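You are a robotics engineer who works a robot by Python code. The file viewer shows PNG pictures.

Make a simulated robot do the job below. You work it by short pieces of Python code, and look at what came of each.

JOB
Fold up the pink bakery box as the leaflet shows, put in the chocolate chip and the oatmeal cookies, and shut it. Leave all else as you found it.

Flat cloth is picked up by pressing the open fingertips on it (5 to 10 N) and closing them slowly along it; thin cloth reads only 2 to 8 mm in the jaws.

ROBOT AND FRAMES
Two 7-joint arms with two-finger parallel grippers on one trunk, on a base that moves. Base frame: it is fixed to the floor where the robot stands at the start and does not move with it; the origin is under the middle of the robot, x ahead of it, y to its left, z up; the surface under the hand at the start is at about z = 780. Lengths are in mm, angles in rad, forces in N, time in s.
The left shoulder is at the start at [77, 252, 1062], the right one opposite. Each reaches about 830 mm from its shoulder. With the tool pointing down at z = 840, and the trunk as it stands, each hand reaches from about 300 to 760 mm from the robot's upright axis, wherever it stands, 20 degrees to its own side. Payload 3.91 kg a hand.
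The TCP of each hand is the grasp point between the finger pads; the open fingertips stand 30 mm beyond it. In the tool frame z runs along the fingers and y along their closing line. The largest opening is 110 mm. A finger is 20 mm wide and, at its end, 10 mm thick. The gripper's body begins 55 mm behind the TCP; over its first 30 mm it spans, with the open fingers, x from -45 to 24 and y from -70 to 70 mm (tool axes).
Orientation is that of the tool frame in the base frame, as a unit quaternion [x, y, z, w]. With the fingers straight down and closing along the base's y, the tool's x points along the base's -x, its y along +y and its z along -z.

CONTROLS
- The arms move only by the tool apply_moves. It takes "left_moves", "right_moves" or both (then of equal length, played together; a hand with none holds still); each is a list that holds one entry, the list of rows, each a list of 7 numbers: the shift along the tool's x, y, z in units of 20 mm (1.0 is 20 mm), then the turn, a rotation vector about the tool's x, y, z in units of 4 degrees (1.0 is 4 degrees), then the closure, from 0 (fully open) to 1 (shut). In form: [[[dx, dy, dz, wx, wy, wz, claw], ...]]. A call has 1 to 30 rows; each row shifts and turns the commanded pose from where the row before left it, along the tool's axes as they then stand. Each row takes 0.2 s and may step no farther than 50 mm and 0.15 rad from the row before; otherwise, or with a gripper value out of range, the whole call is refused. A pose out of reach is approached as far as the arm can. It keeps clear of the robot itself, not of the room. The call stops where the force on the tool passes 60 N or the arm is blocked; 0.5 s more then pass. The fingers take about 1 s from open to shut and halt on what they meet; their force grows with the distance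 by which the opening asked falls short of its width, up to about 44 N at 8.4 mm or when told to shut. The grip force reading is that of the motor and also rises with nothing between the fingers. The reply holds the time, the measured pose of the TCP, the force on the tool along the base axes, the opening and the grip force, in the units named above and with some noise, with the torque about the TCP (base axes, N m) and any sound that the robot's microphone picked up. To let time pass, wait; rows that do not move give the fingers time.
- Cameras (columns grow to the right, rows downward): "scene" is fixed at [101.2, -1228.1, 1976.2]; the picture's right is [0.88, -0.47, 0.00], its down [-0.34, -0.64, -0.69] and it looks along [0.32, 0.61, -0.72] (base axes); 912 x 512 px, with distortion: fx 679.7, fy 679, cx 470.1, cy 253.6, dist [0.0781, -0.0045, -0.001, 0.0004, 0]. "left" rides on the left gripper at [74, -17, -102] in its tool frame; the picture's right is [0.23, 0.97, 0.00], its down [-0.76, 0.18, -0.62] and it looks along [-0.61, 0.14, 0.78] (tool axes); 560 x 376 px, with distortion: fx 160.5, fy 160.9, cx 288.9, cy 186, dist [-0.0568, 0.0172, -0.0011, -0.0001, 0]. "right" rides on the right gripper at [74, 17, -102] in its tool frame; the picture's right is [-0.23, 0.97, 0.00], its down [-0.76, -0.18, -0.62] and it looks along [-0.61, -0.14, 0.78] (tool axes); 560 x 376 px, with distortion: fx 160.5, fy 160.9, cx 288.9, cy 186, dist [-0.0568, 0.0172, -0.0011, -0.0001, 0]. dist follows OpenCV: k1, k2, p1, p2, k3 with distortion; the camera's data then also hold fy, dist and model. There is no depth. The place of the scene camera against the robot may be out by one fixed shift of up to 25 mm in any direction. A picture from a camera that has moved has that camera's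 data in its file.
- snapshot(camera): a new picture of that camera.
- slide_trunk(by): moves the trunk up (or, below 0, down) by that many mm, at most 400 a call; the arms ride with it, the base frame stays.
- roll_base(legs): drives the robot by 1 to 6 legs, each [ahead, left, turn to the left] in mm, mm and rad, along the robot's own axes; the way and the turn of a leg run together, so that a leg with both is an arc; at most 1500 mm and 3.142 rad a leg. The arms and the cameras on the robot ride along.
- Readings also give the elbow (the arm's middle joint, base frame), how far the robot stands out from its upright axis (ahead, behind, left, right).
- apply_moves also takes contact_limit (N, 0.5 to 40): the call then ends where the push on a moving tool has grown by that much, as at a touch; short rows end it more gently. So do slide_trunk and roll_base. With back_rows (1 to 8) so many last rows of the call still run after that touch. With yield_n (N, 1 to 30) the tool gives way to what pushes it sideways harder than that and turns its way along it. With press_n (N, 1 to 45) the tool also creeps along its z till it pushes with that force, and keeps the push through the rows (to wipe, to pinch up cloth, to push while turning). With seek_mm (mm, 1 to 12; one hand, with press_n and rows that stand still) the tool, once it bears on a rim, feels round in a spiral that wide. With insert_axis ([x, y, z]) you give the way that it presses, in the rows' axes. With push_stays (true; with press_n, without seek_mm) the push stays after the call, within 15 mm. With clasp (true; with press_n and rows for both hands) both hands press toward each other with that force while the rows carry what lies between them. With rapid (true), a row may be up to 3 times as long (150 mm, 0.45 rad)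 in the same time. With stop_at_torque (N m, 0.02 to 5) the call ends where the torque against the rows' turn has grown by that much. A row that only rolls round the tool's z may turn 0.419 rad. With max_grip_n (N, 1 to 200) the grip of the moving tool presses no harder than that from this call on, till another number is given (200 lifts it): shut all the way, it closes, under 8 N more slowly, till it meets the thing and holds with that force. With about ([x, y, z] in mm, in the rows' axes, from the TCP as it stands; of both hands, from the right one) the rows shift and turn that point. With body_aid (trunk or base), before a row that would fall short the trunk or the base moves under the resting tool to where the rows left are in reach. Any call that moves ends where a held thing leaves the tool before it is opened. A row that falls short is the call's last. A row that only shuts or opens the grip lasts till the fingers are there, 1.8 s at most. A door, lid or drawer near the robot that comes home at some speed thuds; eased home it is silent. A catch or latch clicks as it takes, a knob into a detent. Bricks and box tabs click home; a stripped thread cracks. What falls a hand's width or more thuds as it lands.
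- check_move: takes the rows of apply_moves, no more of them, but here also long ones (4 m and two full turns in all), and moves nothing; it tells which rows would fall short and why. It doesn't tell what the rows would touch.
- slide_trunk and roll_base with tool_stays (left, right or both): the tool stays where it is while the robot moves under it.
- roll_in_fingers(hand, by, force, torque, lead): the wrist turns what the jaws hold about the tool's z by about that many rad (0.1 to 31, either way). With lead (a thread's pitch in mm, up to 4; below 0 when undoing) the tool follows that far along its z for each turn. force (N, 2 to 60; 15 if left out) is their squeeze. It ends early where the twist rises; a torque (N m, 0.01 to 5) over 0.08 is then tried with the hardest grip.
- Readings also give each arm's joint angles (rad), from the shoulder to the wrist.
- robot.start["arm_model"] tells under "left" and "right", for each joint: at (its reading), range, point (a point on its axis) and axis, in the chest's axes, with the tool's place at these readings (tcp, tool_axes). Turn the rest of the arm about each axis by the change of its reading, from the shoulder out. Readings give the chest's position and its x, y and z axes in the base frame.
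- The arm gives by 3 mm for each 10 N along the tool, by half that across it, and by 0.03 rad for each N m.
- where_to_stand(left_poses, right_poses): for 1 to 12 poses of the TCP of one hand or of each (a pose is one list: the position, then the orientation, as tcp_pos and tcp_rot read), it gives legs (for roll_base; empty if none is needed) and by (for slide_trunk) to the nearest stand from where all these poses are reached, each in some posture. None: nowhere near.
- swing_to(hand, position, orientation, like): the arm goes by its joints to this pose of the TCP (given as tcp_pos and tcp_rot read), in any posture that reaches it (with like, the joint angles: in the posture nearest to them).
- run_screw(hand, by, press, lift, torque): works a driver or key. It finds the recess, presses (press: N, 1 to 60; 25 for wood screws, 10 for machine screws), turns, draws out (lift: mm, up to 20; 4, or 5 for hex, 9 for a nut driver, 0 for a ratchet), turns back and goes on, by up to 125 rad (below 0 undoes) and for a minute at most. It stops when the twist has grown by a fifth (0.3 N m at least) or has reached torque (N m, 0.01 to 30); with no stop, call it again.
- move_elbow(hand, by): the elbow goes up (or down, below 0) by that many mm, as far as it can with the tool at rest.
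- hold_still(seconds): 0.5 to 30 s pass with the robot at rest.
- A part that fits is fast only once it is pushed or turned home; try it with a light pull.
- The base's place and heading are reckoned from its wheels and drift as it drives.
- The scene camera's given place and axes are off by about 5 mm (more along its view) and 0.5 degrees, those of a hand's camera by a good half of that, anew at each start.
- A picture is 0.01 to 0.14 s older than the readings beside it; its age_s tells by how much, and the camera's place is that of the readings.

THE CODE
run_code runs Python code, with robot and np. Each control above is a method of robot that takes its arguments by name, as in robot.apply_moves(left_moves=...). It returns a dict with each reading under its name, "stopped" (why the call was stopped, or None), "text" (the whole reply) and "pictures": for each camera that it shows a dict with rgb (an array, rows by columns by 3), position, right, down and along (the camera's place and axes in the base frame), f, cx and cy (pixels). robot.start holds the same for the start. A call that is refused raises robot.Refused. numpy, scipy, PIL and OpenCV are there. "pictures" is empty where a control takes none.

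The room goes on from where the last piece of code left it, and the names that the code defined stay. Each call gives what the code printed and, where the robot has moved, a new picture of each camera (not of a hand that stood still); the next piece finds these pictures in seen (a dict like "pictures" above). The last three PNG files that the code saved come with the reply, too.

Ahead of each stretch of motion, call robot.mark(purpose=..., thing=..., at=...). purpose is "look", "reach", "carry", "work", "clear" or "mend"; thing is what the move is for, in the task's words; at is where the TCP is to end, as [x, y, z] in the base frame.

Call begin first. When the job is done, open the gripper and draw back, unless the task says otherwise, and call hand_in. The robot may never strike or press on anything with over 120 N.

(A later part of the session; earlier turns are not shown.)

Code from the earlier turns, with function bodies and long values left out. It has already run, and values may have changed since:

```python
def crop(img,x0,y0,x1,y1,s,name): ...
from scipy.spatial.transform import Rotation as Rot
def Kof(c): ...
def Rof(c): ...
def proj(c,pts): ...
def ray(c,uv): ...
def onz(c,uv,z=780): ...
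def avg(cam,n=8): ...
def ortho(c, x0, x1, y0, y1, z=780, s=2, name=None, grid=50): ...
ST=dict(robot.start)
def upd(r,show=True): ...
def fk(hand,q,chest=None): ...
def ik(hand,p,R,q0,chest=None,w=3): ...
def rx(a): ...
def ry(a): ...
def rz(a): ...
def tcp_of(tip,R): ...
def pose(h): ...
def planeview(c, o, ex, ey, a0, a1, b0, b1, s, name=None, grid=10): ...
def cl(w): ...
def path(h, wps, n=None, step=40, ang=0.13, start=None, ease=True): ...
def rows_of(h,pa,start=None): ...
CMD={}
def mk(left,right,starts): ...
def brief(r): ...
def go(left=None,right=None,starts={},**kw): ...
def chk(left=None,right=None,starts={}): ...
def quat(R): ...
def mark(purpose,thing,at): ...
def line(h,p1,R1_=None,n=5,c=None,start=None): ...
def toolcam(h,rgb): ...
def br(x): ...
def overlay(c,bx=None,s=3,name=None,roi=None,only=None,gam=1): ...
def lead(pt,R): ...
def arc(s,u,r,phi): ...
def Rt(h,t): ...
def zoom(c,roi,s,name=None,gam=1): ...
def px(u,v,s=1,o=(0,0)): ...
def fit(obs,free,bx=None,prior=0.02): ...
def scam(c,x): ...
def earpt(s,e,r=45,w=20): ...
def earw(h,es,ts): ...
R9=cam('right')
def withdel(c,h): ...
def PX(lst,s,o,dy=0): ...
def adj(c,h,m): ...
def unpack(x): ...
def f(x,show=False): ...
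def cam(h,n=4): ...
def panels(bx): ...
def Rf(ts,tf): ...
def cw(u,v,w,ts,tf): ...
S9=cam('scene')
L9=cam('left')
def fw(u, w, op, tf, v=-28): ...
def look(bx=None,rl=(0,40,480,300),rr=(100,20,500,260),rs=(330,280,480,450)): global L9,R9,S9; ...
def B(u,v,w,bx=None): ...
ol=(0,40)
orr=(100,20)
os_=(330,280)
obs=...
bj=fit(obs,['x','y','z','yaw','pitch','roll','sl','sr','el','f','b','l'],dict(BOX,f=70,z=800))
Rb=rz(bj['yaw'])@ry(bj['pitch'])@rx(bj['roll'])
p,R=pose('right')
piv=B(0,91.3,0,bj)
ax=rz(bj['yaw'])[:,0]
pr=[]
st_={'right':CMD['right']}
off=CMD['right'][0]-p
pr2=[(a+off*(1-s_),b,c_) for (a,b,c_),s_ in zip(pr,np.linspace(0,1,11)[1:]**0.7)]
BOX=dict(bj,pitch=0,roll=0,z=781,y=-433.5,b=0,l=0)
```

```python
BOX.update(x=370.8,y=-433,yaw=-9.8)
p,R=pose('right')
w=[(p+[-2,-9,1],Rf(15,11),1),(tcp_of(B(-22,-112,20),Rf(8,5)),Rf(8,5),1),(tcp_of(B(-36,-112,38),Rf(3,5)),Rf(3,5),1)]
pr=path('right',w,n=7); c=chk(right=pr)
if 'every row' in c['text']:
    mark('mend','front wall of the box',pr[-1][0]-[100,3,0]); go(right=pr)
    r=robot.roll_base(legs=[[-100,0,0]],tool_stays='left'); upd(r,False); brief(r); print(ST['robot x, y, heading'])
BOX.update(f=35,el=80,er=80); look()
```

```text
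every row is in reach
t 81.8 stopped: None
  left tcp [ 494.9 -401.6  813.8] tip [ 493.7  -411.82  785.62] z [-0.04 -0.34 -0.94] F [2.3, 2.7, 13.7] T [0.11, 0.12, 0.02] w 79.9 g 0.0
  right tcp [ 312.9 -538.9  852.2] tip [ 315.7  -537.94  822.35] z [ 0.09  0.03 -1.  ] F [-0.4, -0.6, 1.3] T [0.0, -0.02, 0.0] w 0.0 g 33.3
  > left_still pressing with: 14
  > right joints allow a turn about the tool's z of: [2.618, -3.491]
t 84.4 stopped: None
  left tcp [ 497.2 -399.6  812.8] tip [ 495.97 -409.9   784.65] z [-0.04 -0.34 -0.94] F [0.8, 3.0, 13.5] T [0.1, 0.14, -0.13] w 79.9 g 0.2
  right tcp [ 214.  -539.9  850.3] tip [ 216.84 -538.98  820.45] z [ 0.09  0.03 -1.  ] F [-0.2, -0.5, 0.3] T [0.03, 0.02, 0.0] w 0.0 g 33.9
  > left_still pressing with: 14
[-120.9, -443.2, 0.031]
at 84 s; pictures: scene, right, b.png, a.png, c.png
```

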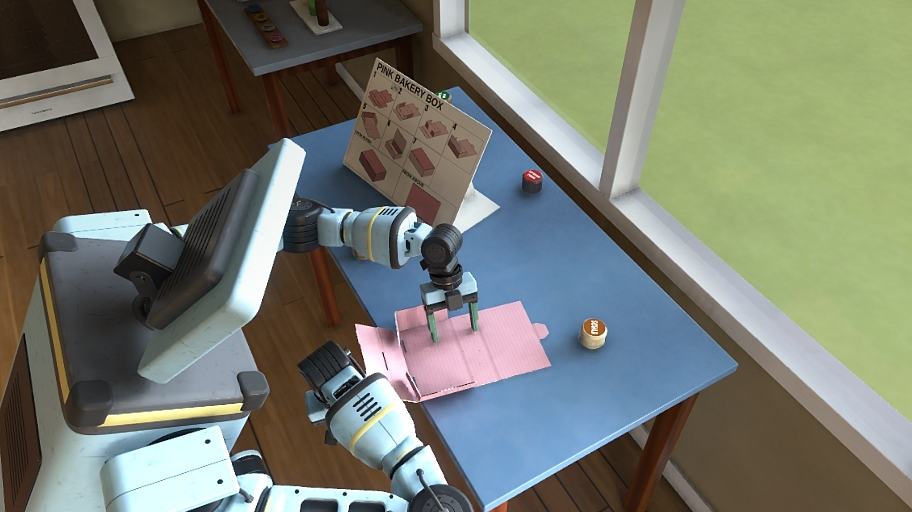

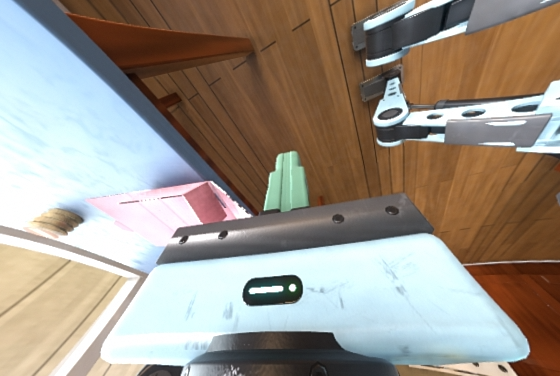

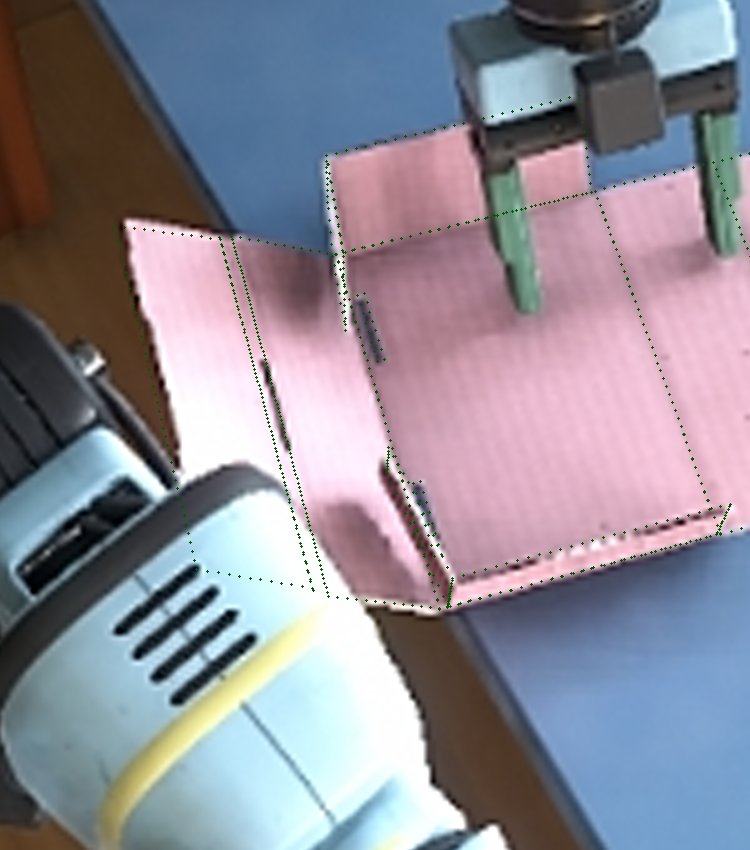

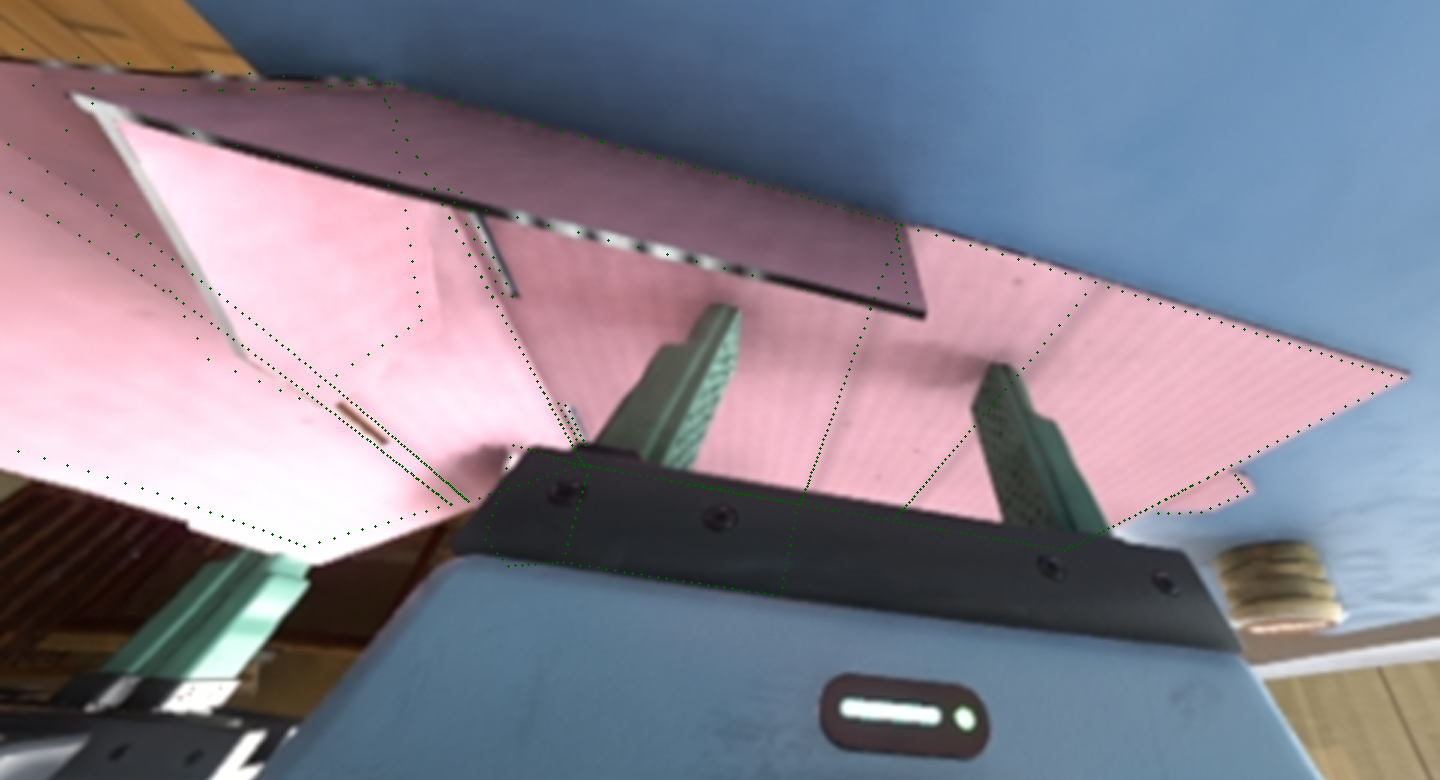

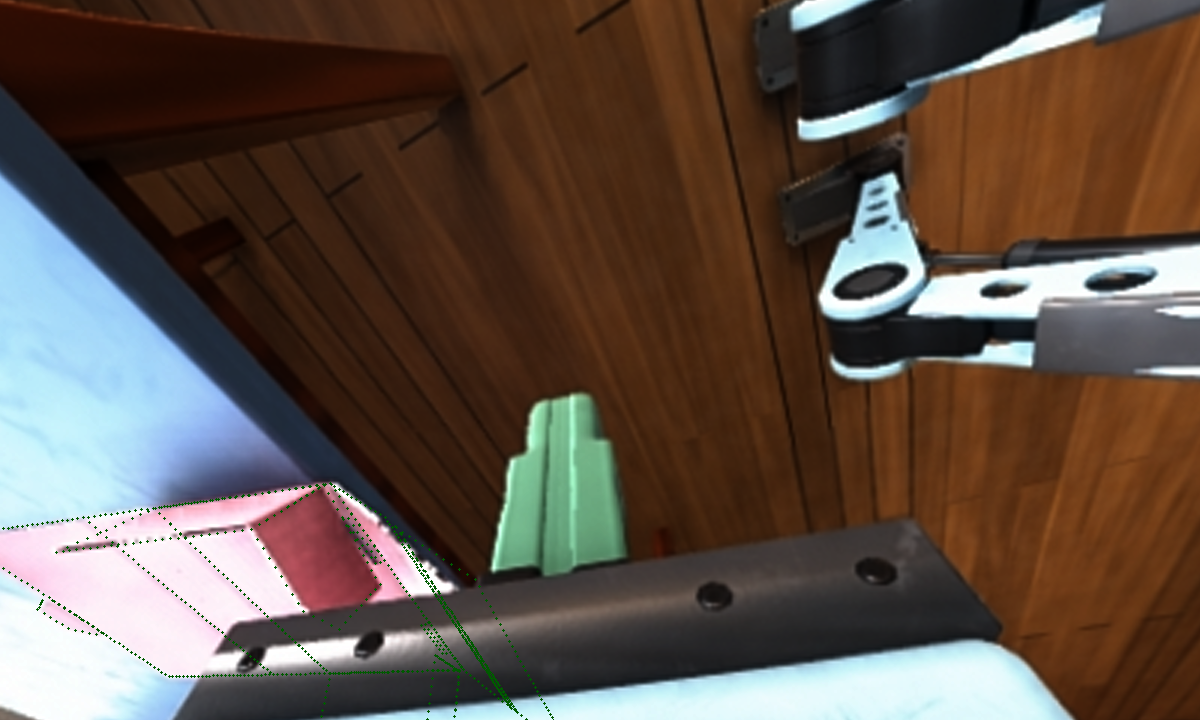

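```python
BOX.update(x=371.8,y=-432.5,yaw=-10,f=38,sl=70,sr=70,el=83,er=81)
def ca(phi,r=89,tf=25): return cw(-r*np.cos(np.radians(phi)),-20,r*np.sin(np.radians(phi)),0,tf)
w1=[cw(-112,-60,44,0,16),cw(-88,-20,48,0,24)]
pr=path('right',w1,n=7); c=chk(right=pr)
w2=[ca(36),ca(50),ca(65),ca(80,88),ca(90,87)]
if 'every row' in c['text']:
    mark('reach','front wall of the box',pr[-1][0]); go(right=pr)
    pr=path('right',w2,n=14); c=chk(right=pr)
    if 'every row' in c['text']:
        mark('work','front wall of the box',pr[-1][0]); go(right=pr,contact_limit=8)
BOX.update(f=84,t1=10,t2=8); look()
```

```text
every row is in reach
t 86.3 stopped: None
  left tcp [ 497.2 -399.7  812.8] tip [ 495.97 -410.    784.65] z [-0.04 -0.34 -0.94] F [1.5, 2.9, 13.2] T [0.12, 0.16, -0.12] w 79.9 g 0.1
  right tcp [ 261.6 -442.8  853. ] tip [ 273.66 -444.96  825.62] z [ 0.4  -0.07 -0.91] F [1.0, 0.0, 0.2] T [0.0, 0.01, 0.04] w 0.0 g 33.6
  > left_still pressing with: 14
  > right joints allow a turn about the tool's z of: [2.443, -3.84]
every row is in reach
t 90.7 stopped: None
  left tcp [ 497.2 -399.7  812.8] tip [ 495.97 -410.    784.65] z [-0.04 -0.34 -0.94] F [1.5, 3.4, 12.7] T [0.08, 0.15, -0.09] w 79.9 g 0.2
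  right tcp [ 342.3 -457.9  891.5] tip [ 354.76 -459.98  864.29] z [ 0.42 -0.07 -0.91] F [-0.9, 0.1, 0.5] T [0.0, 0.0, -0.02] w 0.0 g 33.1
  > left_still pressing with: 14
  > right joints allow a turn about the tool's z of: [2.793, -3.491]
at 91 s; pictures: scene, right, b.png, a.png, c.png
```

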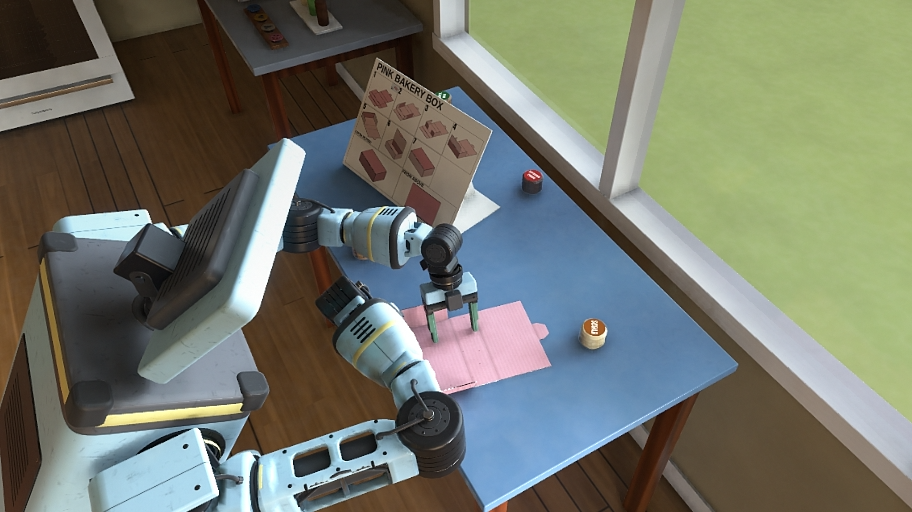

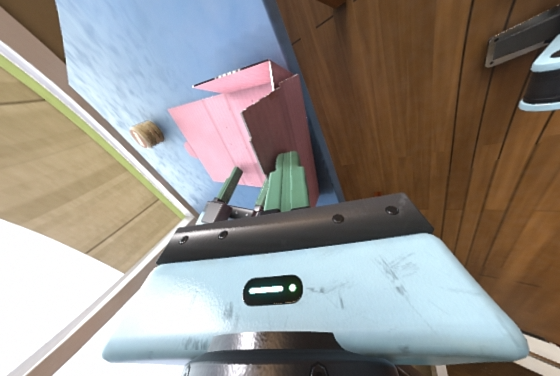

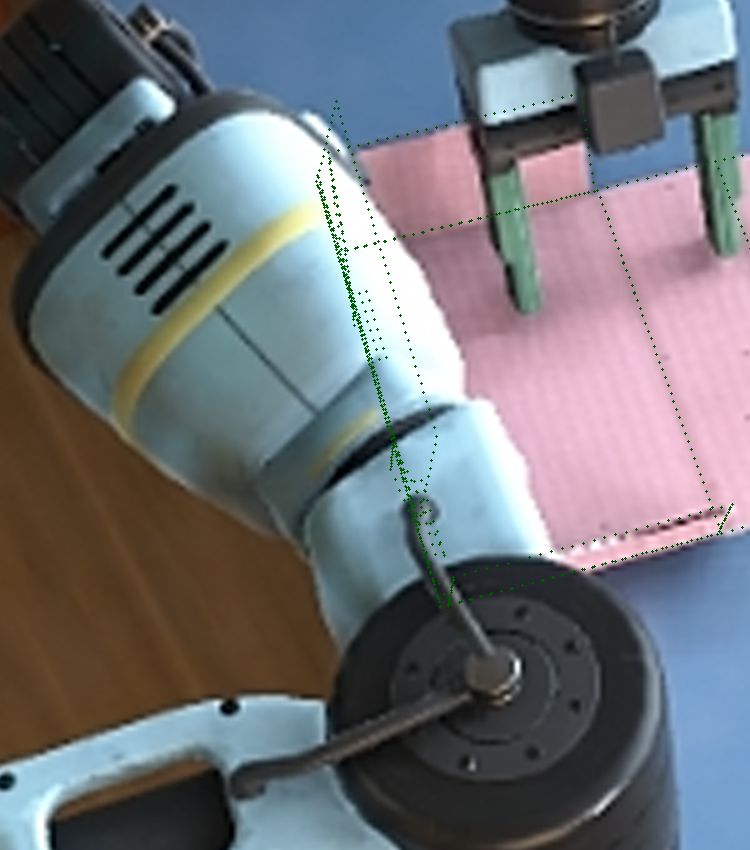

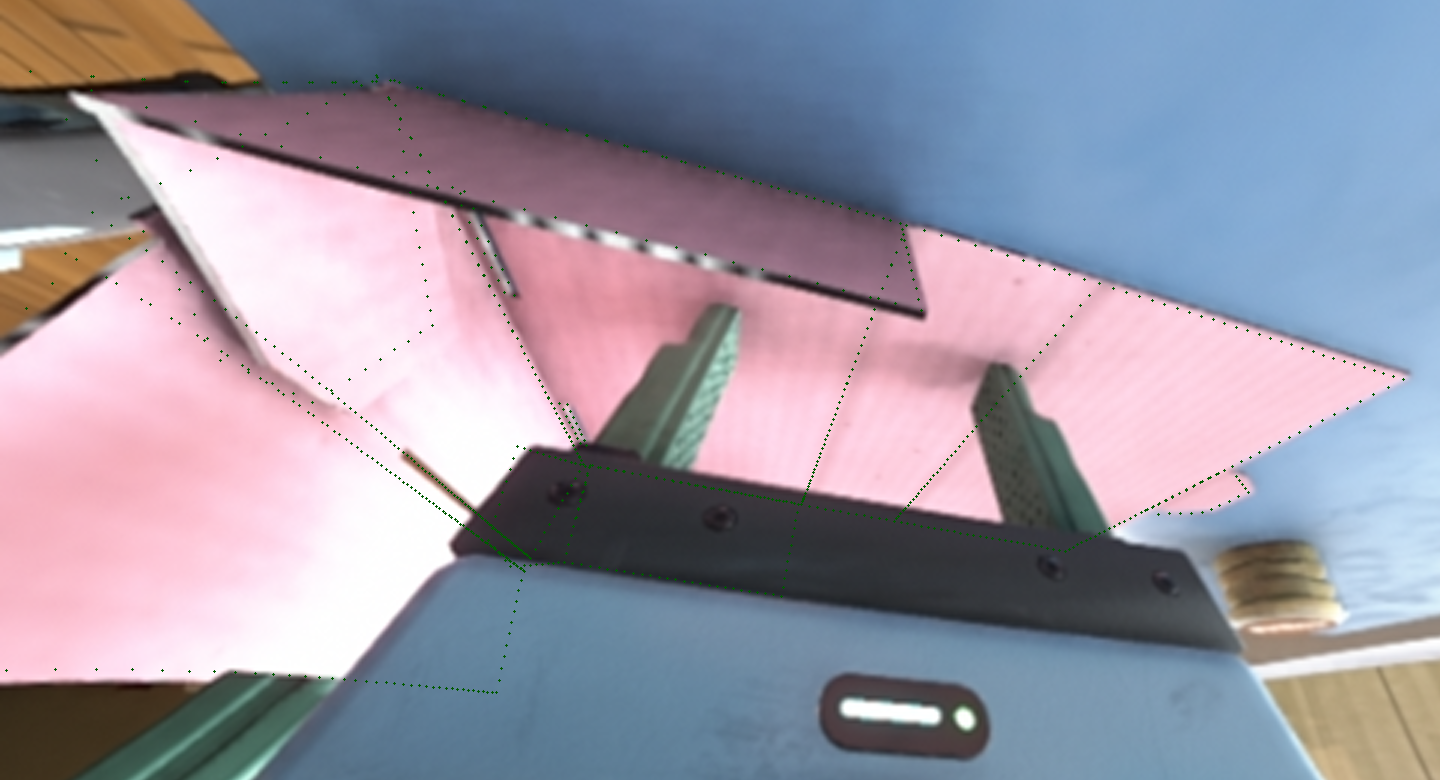

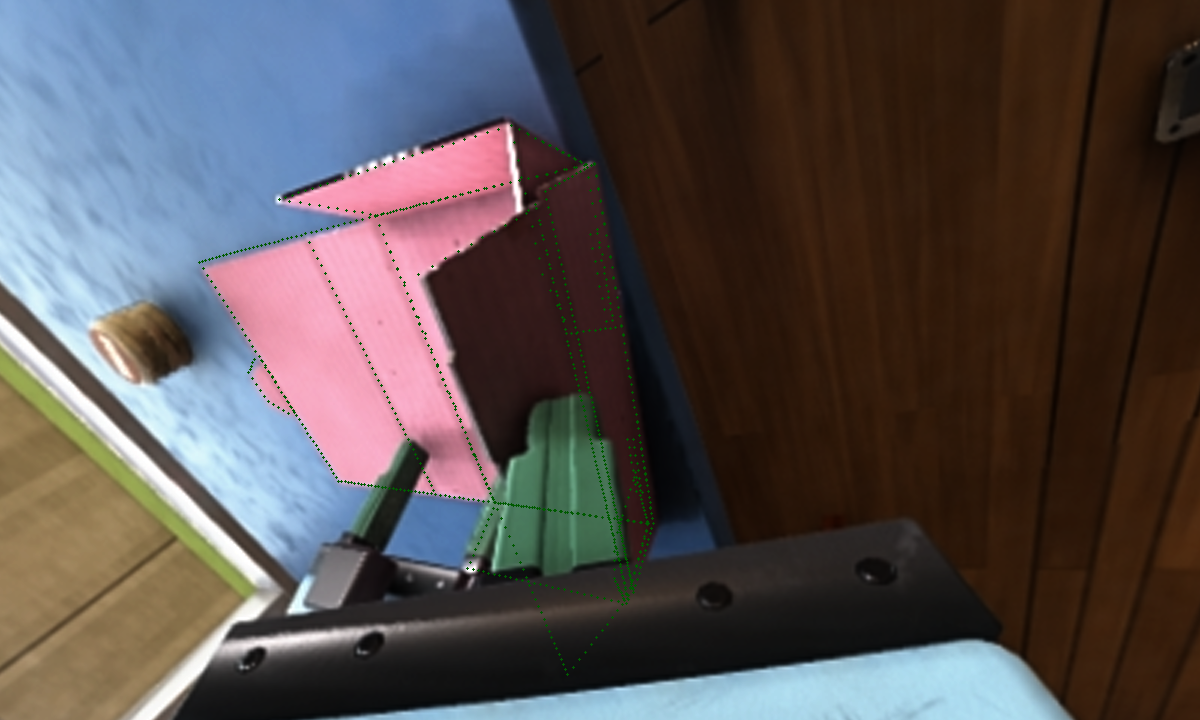

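```python
V0=-30
w3=[fw(7,80,16,25,V0),fw(20,73,32,25,V0),fw(28,65,44,25,V0),fw(32,56,47,25,V0)]
pr=path('right',w3,n=12,ease=False); c=chk(right=pr)
if 'every row' in c['text']:
    mark('work','inner front wall of the box',pr[-1][0]); go(right=pr,contact_limit=8)
BOX.update(f=86,t1=50,t2=48); look()
```

```text
every row is in reach
t 93.5 stopped: None
  left tcp [ 497.2 -399.8  812.8] tip [ 495.94 -410.06  784.64] z [-0.04 -0.34 -0.94] F [2.0, 3.3, 12.3] T [0.18, 0.13, -0.06] w 79.9 g 0.1
  right tcp [ 364.  -463.1  855.7] tip [ 376.74 -465.15  828.62] z [ 0.42 -0.07 -0.9 ] F [-1.5, 0.3, 4.5] T [-0.01, -0.14, 0.04] w 45.4 g 0.7
  > left_still pressing with: 14
  > right joints allow a turn about the tool's z of: [2.967, -3.491]
at 93 s; pictures: scene, right, b.png, a.png, c.png
```

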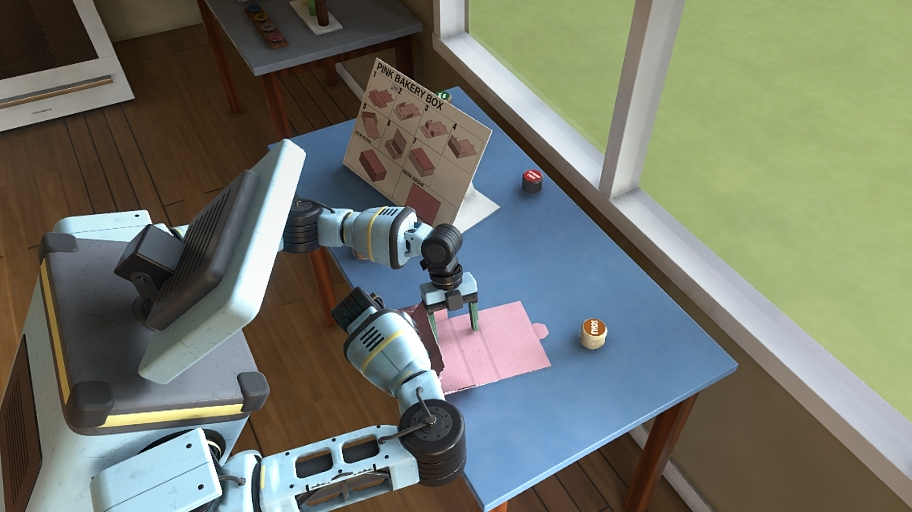

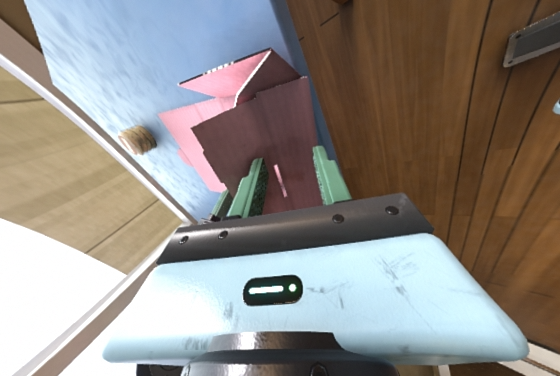

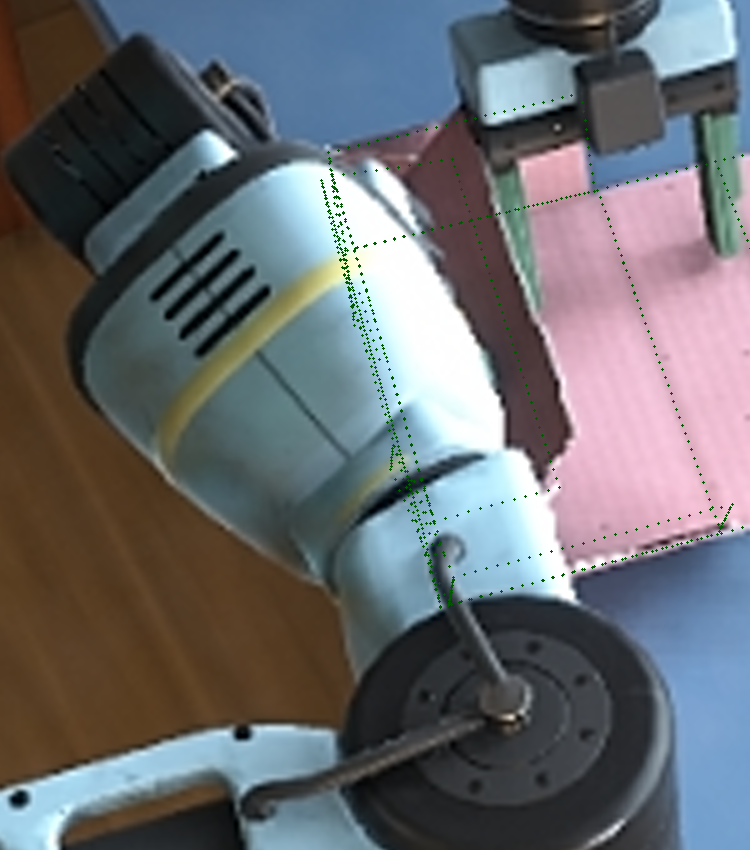

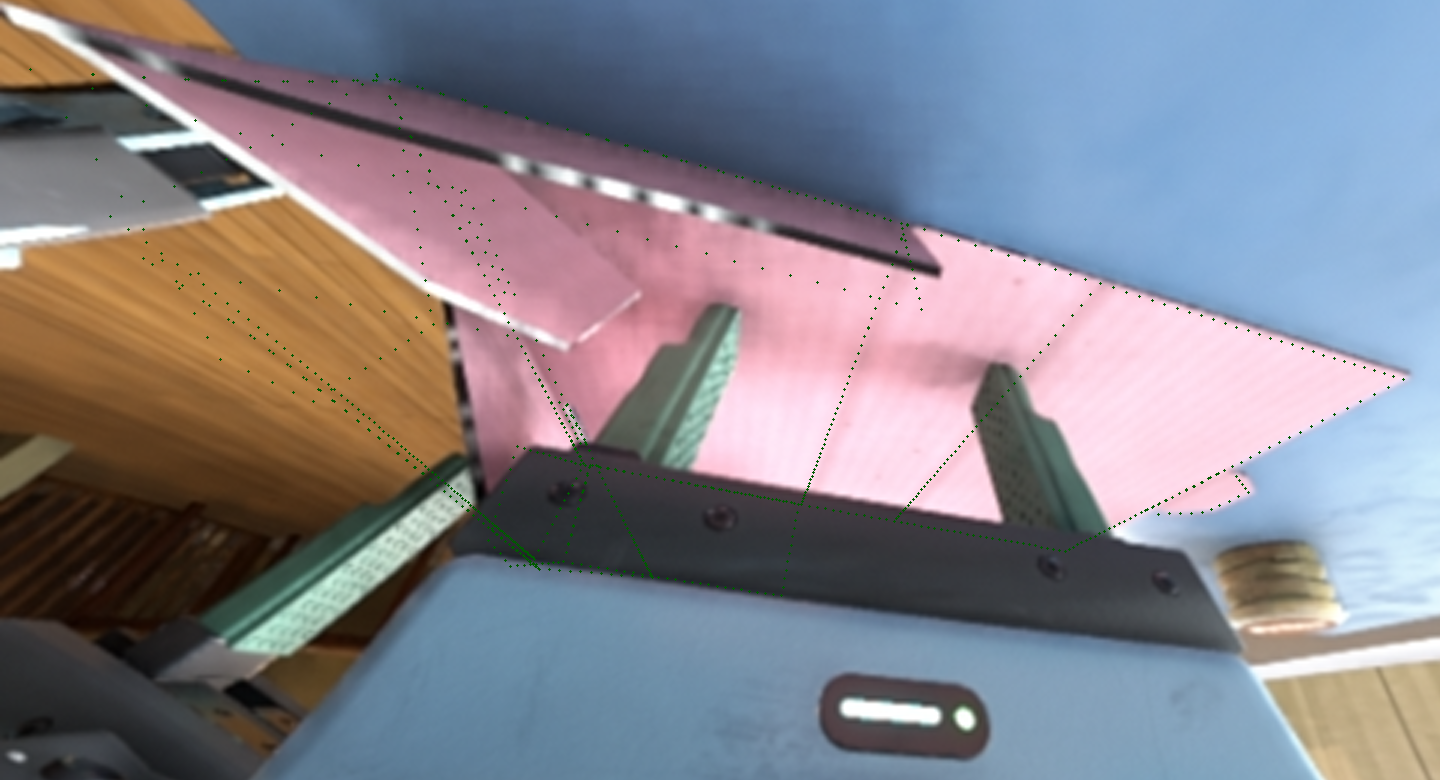

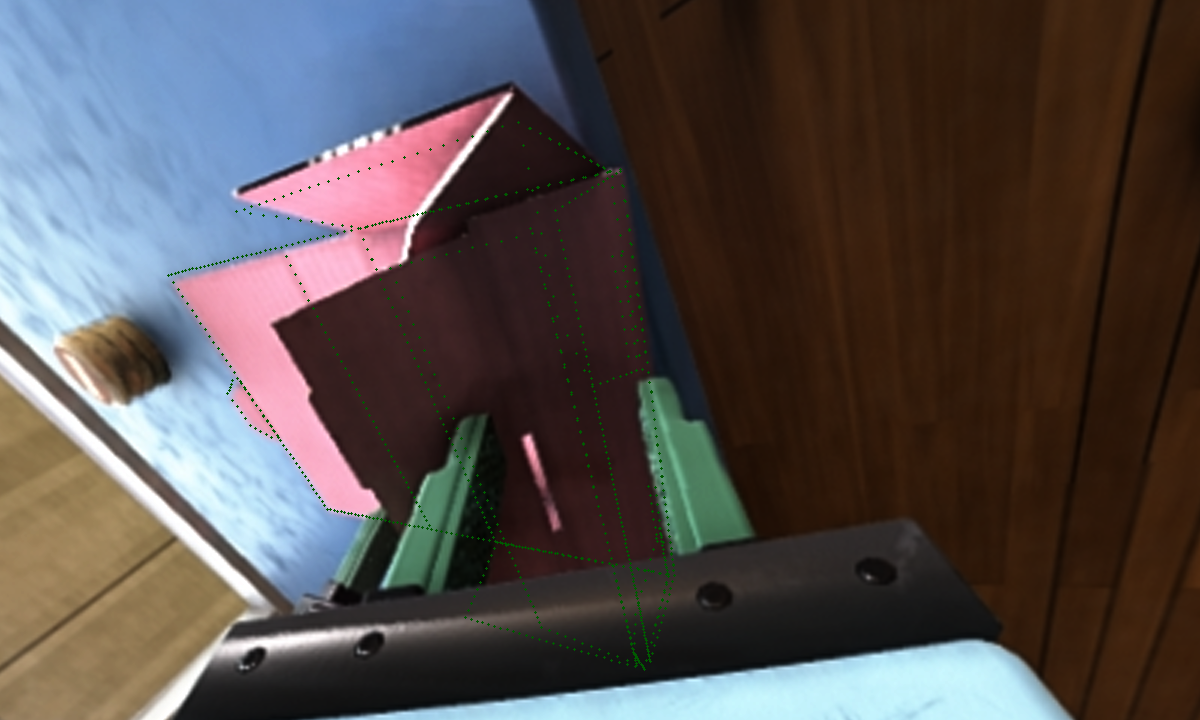

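```python
obs=[(R9,'inner',2,px(272,324,3,orr)),(R9,'front',2,px(468,219,3,orr)),(R9,'sider',2,px(232,193,3,orr)),(R9,'sider',1,px(514,88,3,orr)),(R9,'earr',2,px(412,228,3,orr)),(R9,'lid',2,px(170,277,3,orr)),(R9,'front',3,px(622,171,3,orr)),
(L9,'sidel',2,px(941,270,3,ol)),(L9,'earl',2,px(428,288,3,ol)),(L9,'earl',3,px(567,349,3,ol)),(L9,'earl',4,px(640,293,3,ol)),(L9,'lid',1,px(1410,375,3,ol)),(S9,'inner',1,px(466,98,5,os_)),(S9,'inner',2,px(575,440,5,os_))]
b=fit(obs,['x','y','yaw','sl','sr','el','er','f','t1','t2'],dict(BOX,f=110,t1=25,t2=22),prior=0.1)
def loc(P_,bx=None):
    bx=bx or BOX; return (np.array(P_)-B(0,0,0,bx))@rz(bx['yaw'])
for k in('front','inner','earl','earr'): print(k,loc(panels(b)[k],b).round(0).tolist())
```

```text
{'x': 373.1, 'y': -432.7, 'yaw': -9.9, 'sl': 62.9, 'sr': 62.5, 'el': 147.3, 'er': 144.8, 'f': 111.1, 't1': 7.8, 't2': 17.3}
res [[-1.1, -0.5], [3.5, 1.4], [-0.7, -0.8], [-1.1, 0.2], [-2.0, 0.9], [-0.9, -0.3], [-2.1, 0.2], [0.3, 0.9], [-1.3, 0.5], [-0.6, -1.9], [-0.8, -1.5], [-0.6, 1.4], [0.0, 0.3], [0.5, -2.4]]
front [[-0.0, 91.0, 0.0], [19.0, 91.0, 49.0], [19.0, -91.0, 49.0], [0.0, -91.0, 0.0]]
inner [[22.0, 88.0, 54.0], [59.0, 85.0, 90.0], [59.0, -85.0, 90.0], [22.0, -88.0, 54.0]]
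earl [[3.0, 92.0, 1.0], [3.0, 114.0, 45.0], [38.0, 94.0, 55.0], [53.0, 81.0, 49.0], [53.0, 63.0, 15.0]]
earr [[3.0, -92.0, 1.0], [3.0, -115.0, 45.0], [37.0, -94.0, 56.0], [52.0, -79.0, 50.0], [52.0, -62.0, 17.0]]
at 93 s; pictures: none, as the robot has not moved
```

```python
BOX.update(x=372.6,y=-432.6,yaw=-9.9)
w=[fw(24,66,40,25,V0),fw(8,78,20,25,V0),ca(85,87),ca(70,88),ca(58,89)]
pr=path('right',w,n=10); mark('mend','inner front wall of the box',pr[-1][0]); go(right=pr)
p,R=pose('left'); Rh=Rt('left',20)
w=[(p+[1,3,8],Rh,cl(80)),(tcp_of(B(143,54,14),Rh),Rh,cl(104)),(tcp_of(B(146,53,8),Rh),Rh,cl(104))]
pl=path('left',w,n=6); c=chk(left=pl)
if 'every row' in c['text']:
    mark('mend','box floor',tcp_of(B(146,52,4),Rh)); go(left=pl)
    p,R=pose('left'); go(left=[(p,R,cl(104))]*5,press_n=15,push_stays=True)
BOX.update(f=58,t1=2,t2=2); look()
```

```text
t 95.9 stopped: None
  left tcp [ 497.2 -399.8  812.8] tip [ 495.94 -410.06  784.64] z [-0.04 -0.34 -0.94] F [0.0, 3.7, 12.7] T [0.09, 0.12, -0.06] w 79.9 g 0.1
  right tcp [ 299.9 -449.7  879. ] tip [ 312.14 -452.08  851.71] z [ 0.41 -0.08 -0.91] F [0.0, 0.4, -0.2] T [-0.01, 0.03, -0.01] w 0.1 g 33.6
  > left_still pressing with: 14
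  > right joints allow a turn about the tool's z of: [2.618, -3.491]
every row is in reach
t 97.5 stopped: None
  left tcp [ 525.6 -395.5  813.8] tip [ 523.88 -405.84  785.69] z [-0.06 -0.34 -0.94] F [-1.9, 1.5, 5.7] T [-0.01, 0.01, -0.03] w 103.9 g 0.1
  right tcp [ 300.2 -450.   878.6] tip [ 312.44 -452.38  851.31] z [ 0.41 -0.08 -0.91] F [-0.1, 0.3, -0.4] T [-0.02, -0.01, 0.0] w 0.1 g 34.1
  > left joints allow a turn about the tool's z of: [1.745, -4.014]
t 98.8 stopped: None
  left tcp [ 526.  -395.9  813.5] tip [ 524.25 -406.03  785.32] z [-0.06 -0.34 -0.94] F [-2.3, 5.6, 14.1] T [0.16, 0.11, -0.06] w 103.9 g 0.1
  right tcp [ 299.8 -449.8  878.5] tip [ 312.04 -452.18  851.21] z [ 0.41 -0.08 -0.91] F [0.1, -0.3, -0.6] T [0.0, -0.03, -0.01] w 0.1 g 34.0
  > left_mean force: [-1.82, 3.72, 12.03]
  > left_still pressing with: 15
  > right_mean force: [0.01, 0.04, 0.17]
  > left joints allow a turn about the tool's z of: [1.745, -4.189]
at 99 s; pictures: scene, right, left, b.png, a.png, c.png
```

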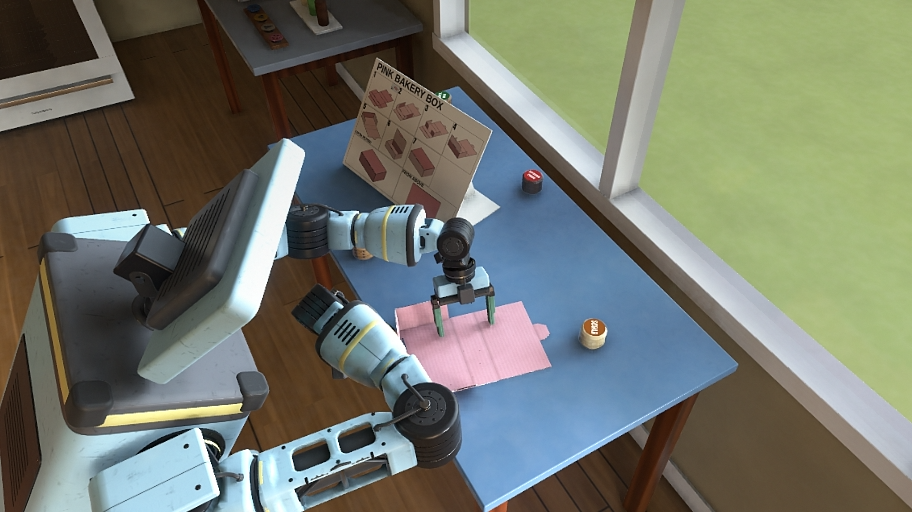

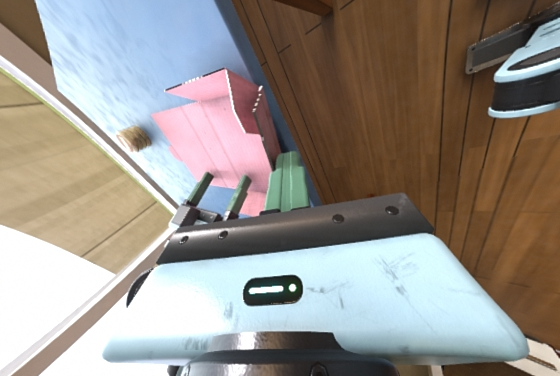

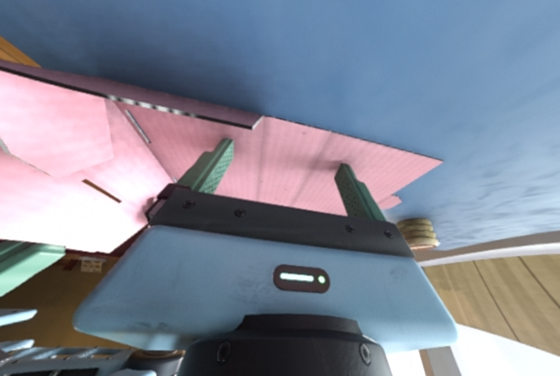

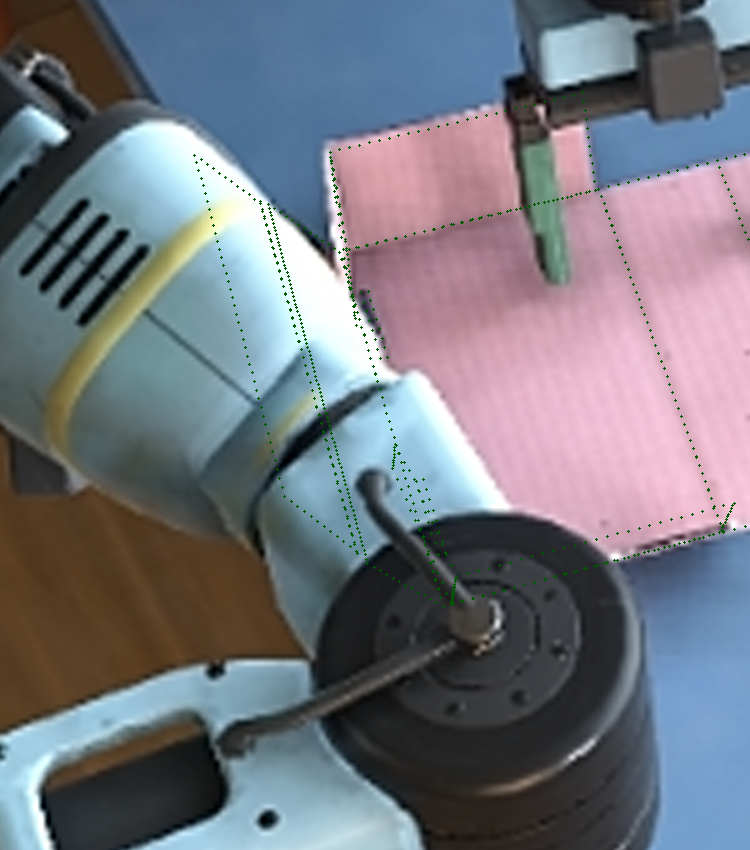

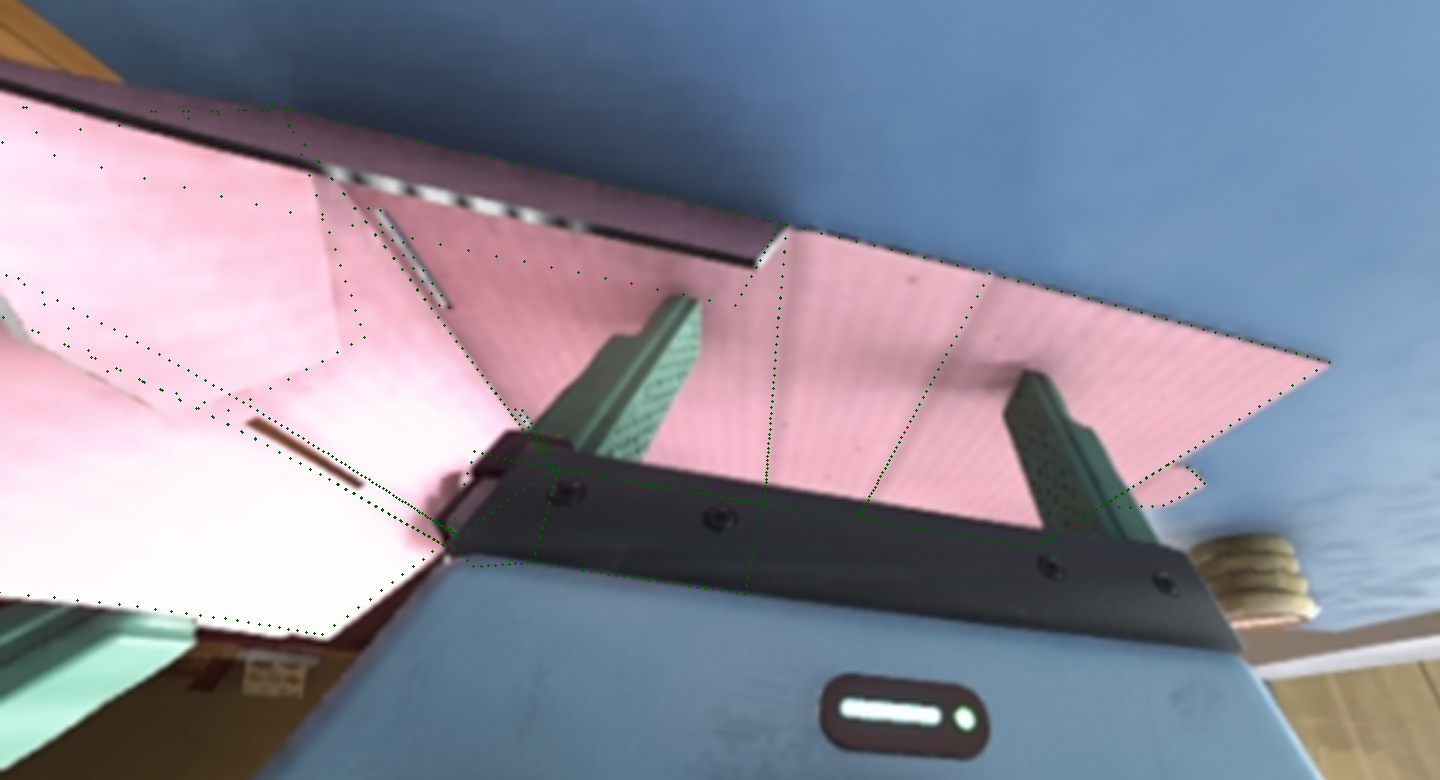

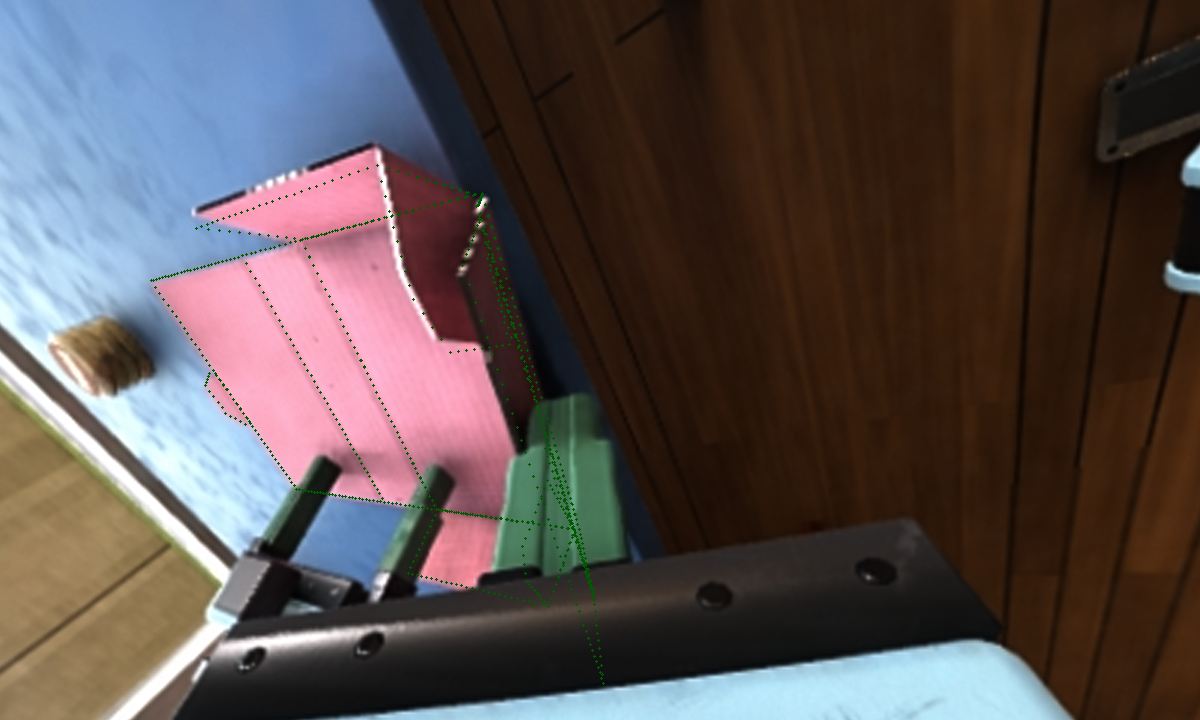

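```python
BOX.update(sl=62,sr=63,f=60)
Rr=Rt('right',18)
w=[cw(-58,-50,72,3,22),cw(-50,-118,58,12,14),(lead(B(0,-128,40),Rr),Rr,1),(lead(B(34,-120,36),Rr),Rr,1)]
pr=path('right',w,n=10); c=chk(right=pr)
if 'every row' in c['text']:
    mark('mend','right side wall of the box',lead(B(36,-91,40),Rr)); go(right=pr)
    go(right=path('right',[(lead(B(36,-104,39),Rr),Rr,1),(lead(B(36,-90,41),Rr),Rr,1)],n=8,ease=False),contact_limit=3)
BOX.update(sr=90,er=88); look()
```

```text
every row is in reach
t 101.2 stopped: None
  left tcp [ 524.8 -396.1  813. ] tip [ 523.05 -406.23  784.82] z [-0.06 -0.34 -0.94] F [-1.9, 4.6, 14.0] T [0.14, 0.16, -0.03] w 103.9 g 0.1
  right tcp [ 382.7 -576.7  845.1] tip [ 384.24 -567.5   816.59] z [ 0.05  0.31 -0.95] F [-0.2, 0.3, -0.4] T [0.02, -0.04, 0.02] w 0.1 g 33.9
  > left_still pressing with: 15
  > right joints allow a turn about the tool's z of: [3.142, -2.618]
t 103.2 stopped: None
  left tcp [ 524.8 -396.2  813. ] tip [ 523.05 -406.33  784.82] z [-0.06 -0.34 -0.94] F [-2.7, 4.9, 14.6] T [0.17, 0.09, -0.05] w 103.9 g 0.1
  right tcp [ 389.4 -545.4  845.3] tip [ 391.03 -536.29  816.76] z [ 0.05  0.3  -0.95] F [-1.1, -3.0, 1.1] T [-0.07, 0.01, -0.02] w 0.1 g 33.8
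  > left_still pressing with: 15
  > right joints allow a turn about the tool's z of: [3.142, -2.793]
at 103 s; pictures: scene, right, b.png, a.png, c.png
```

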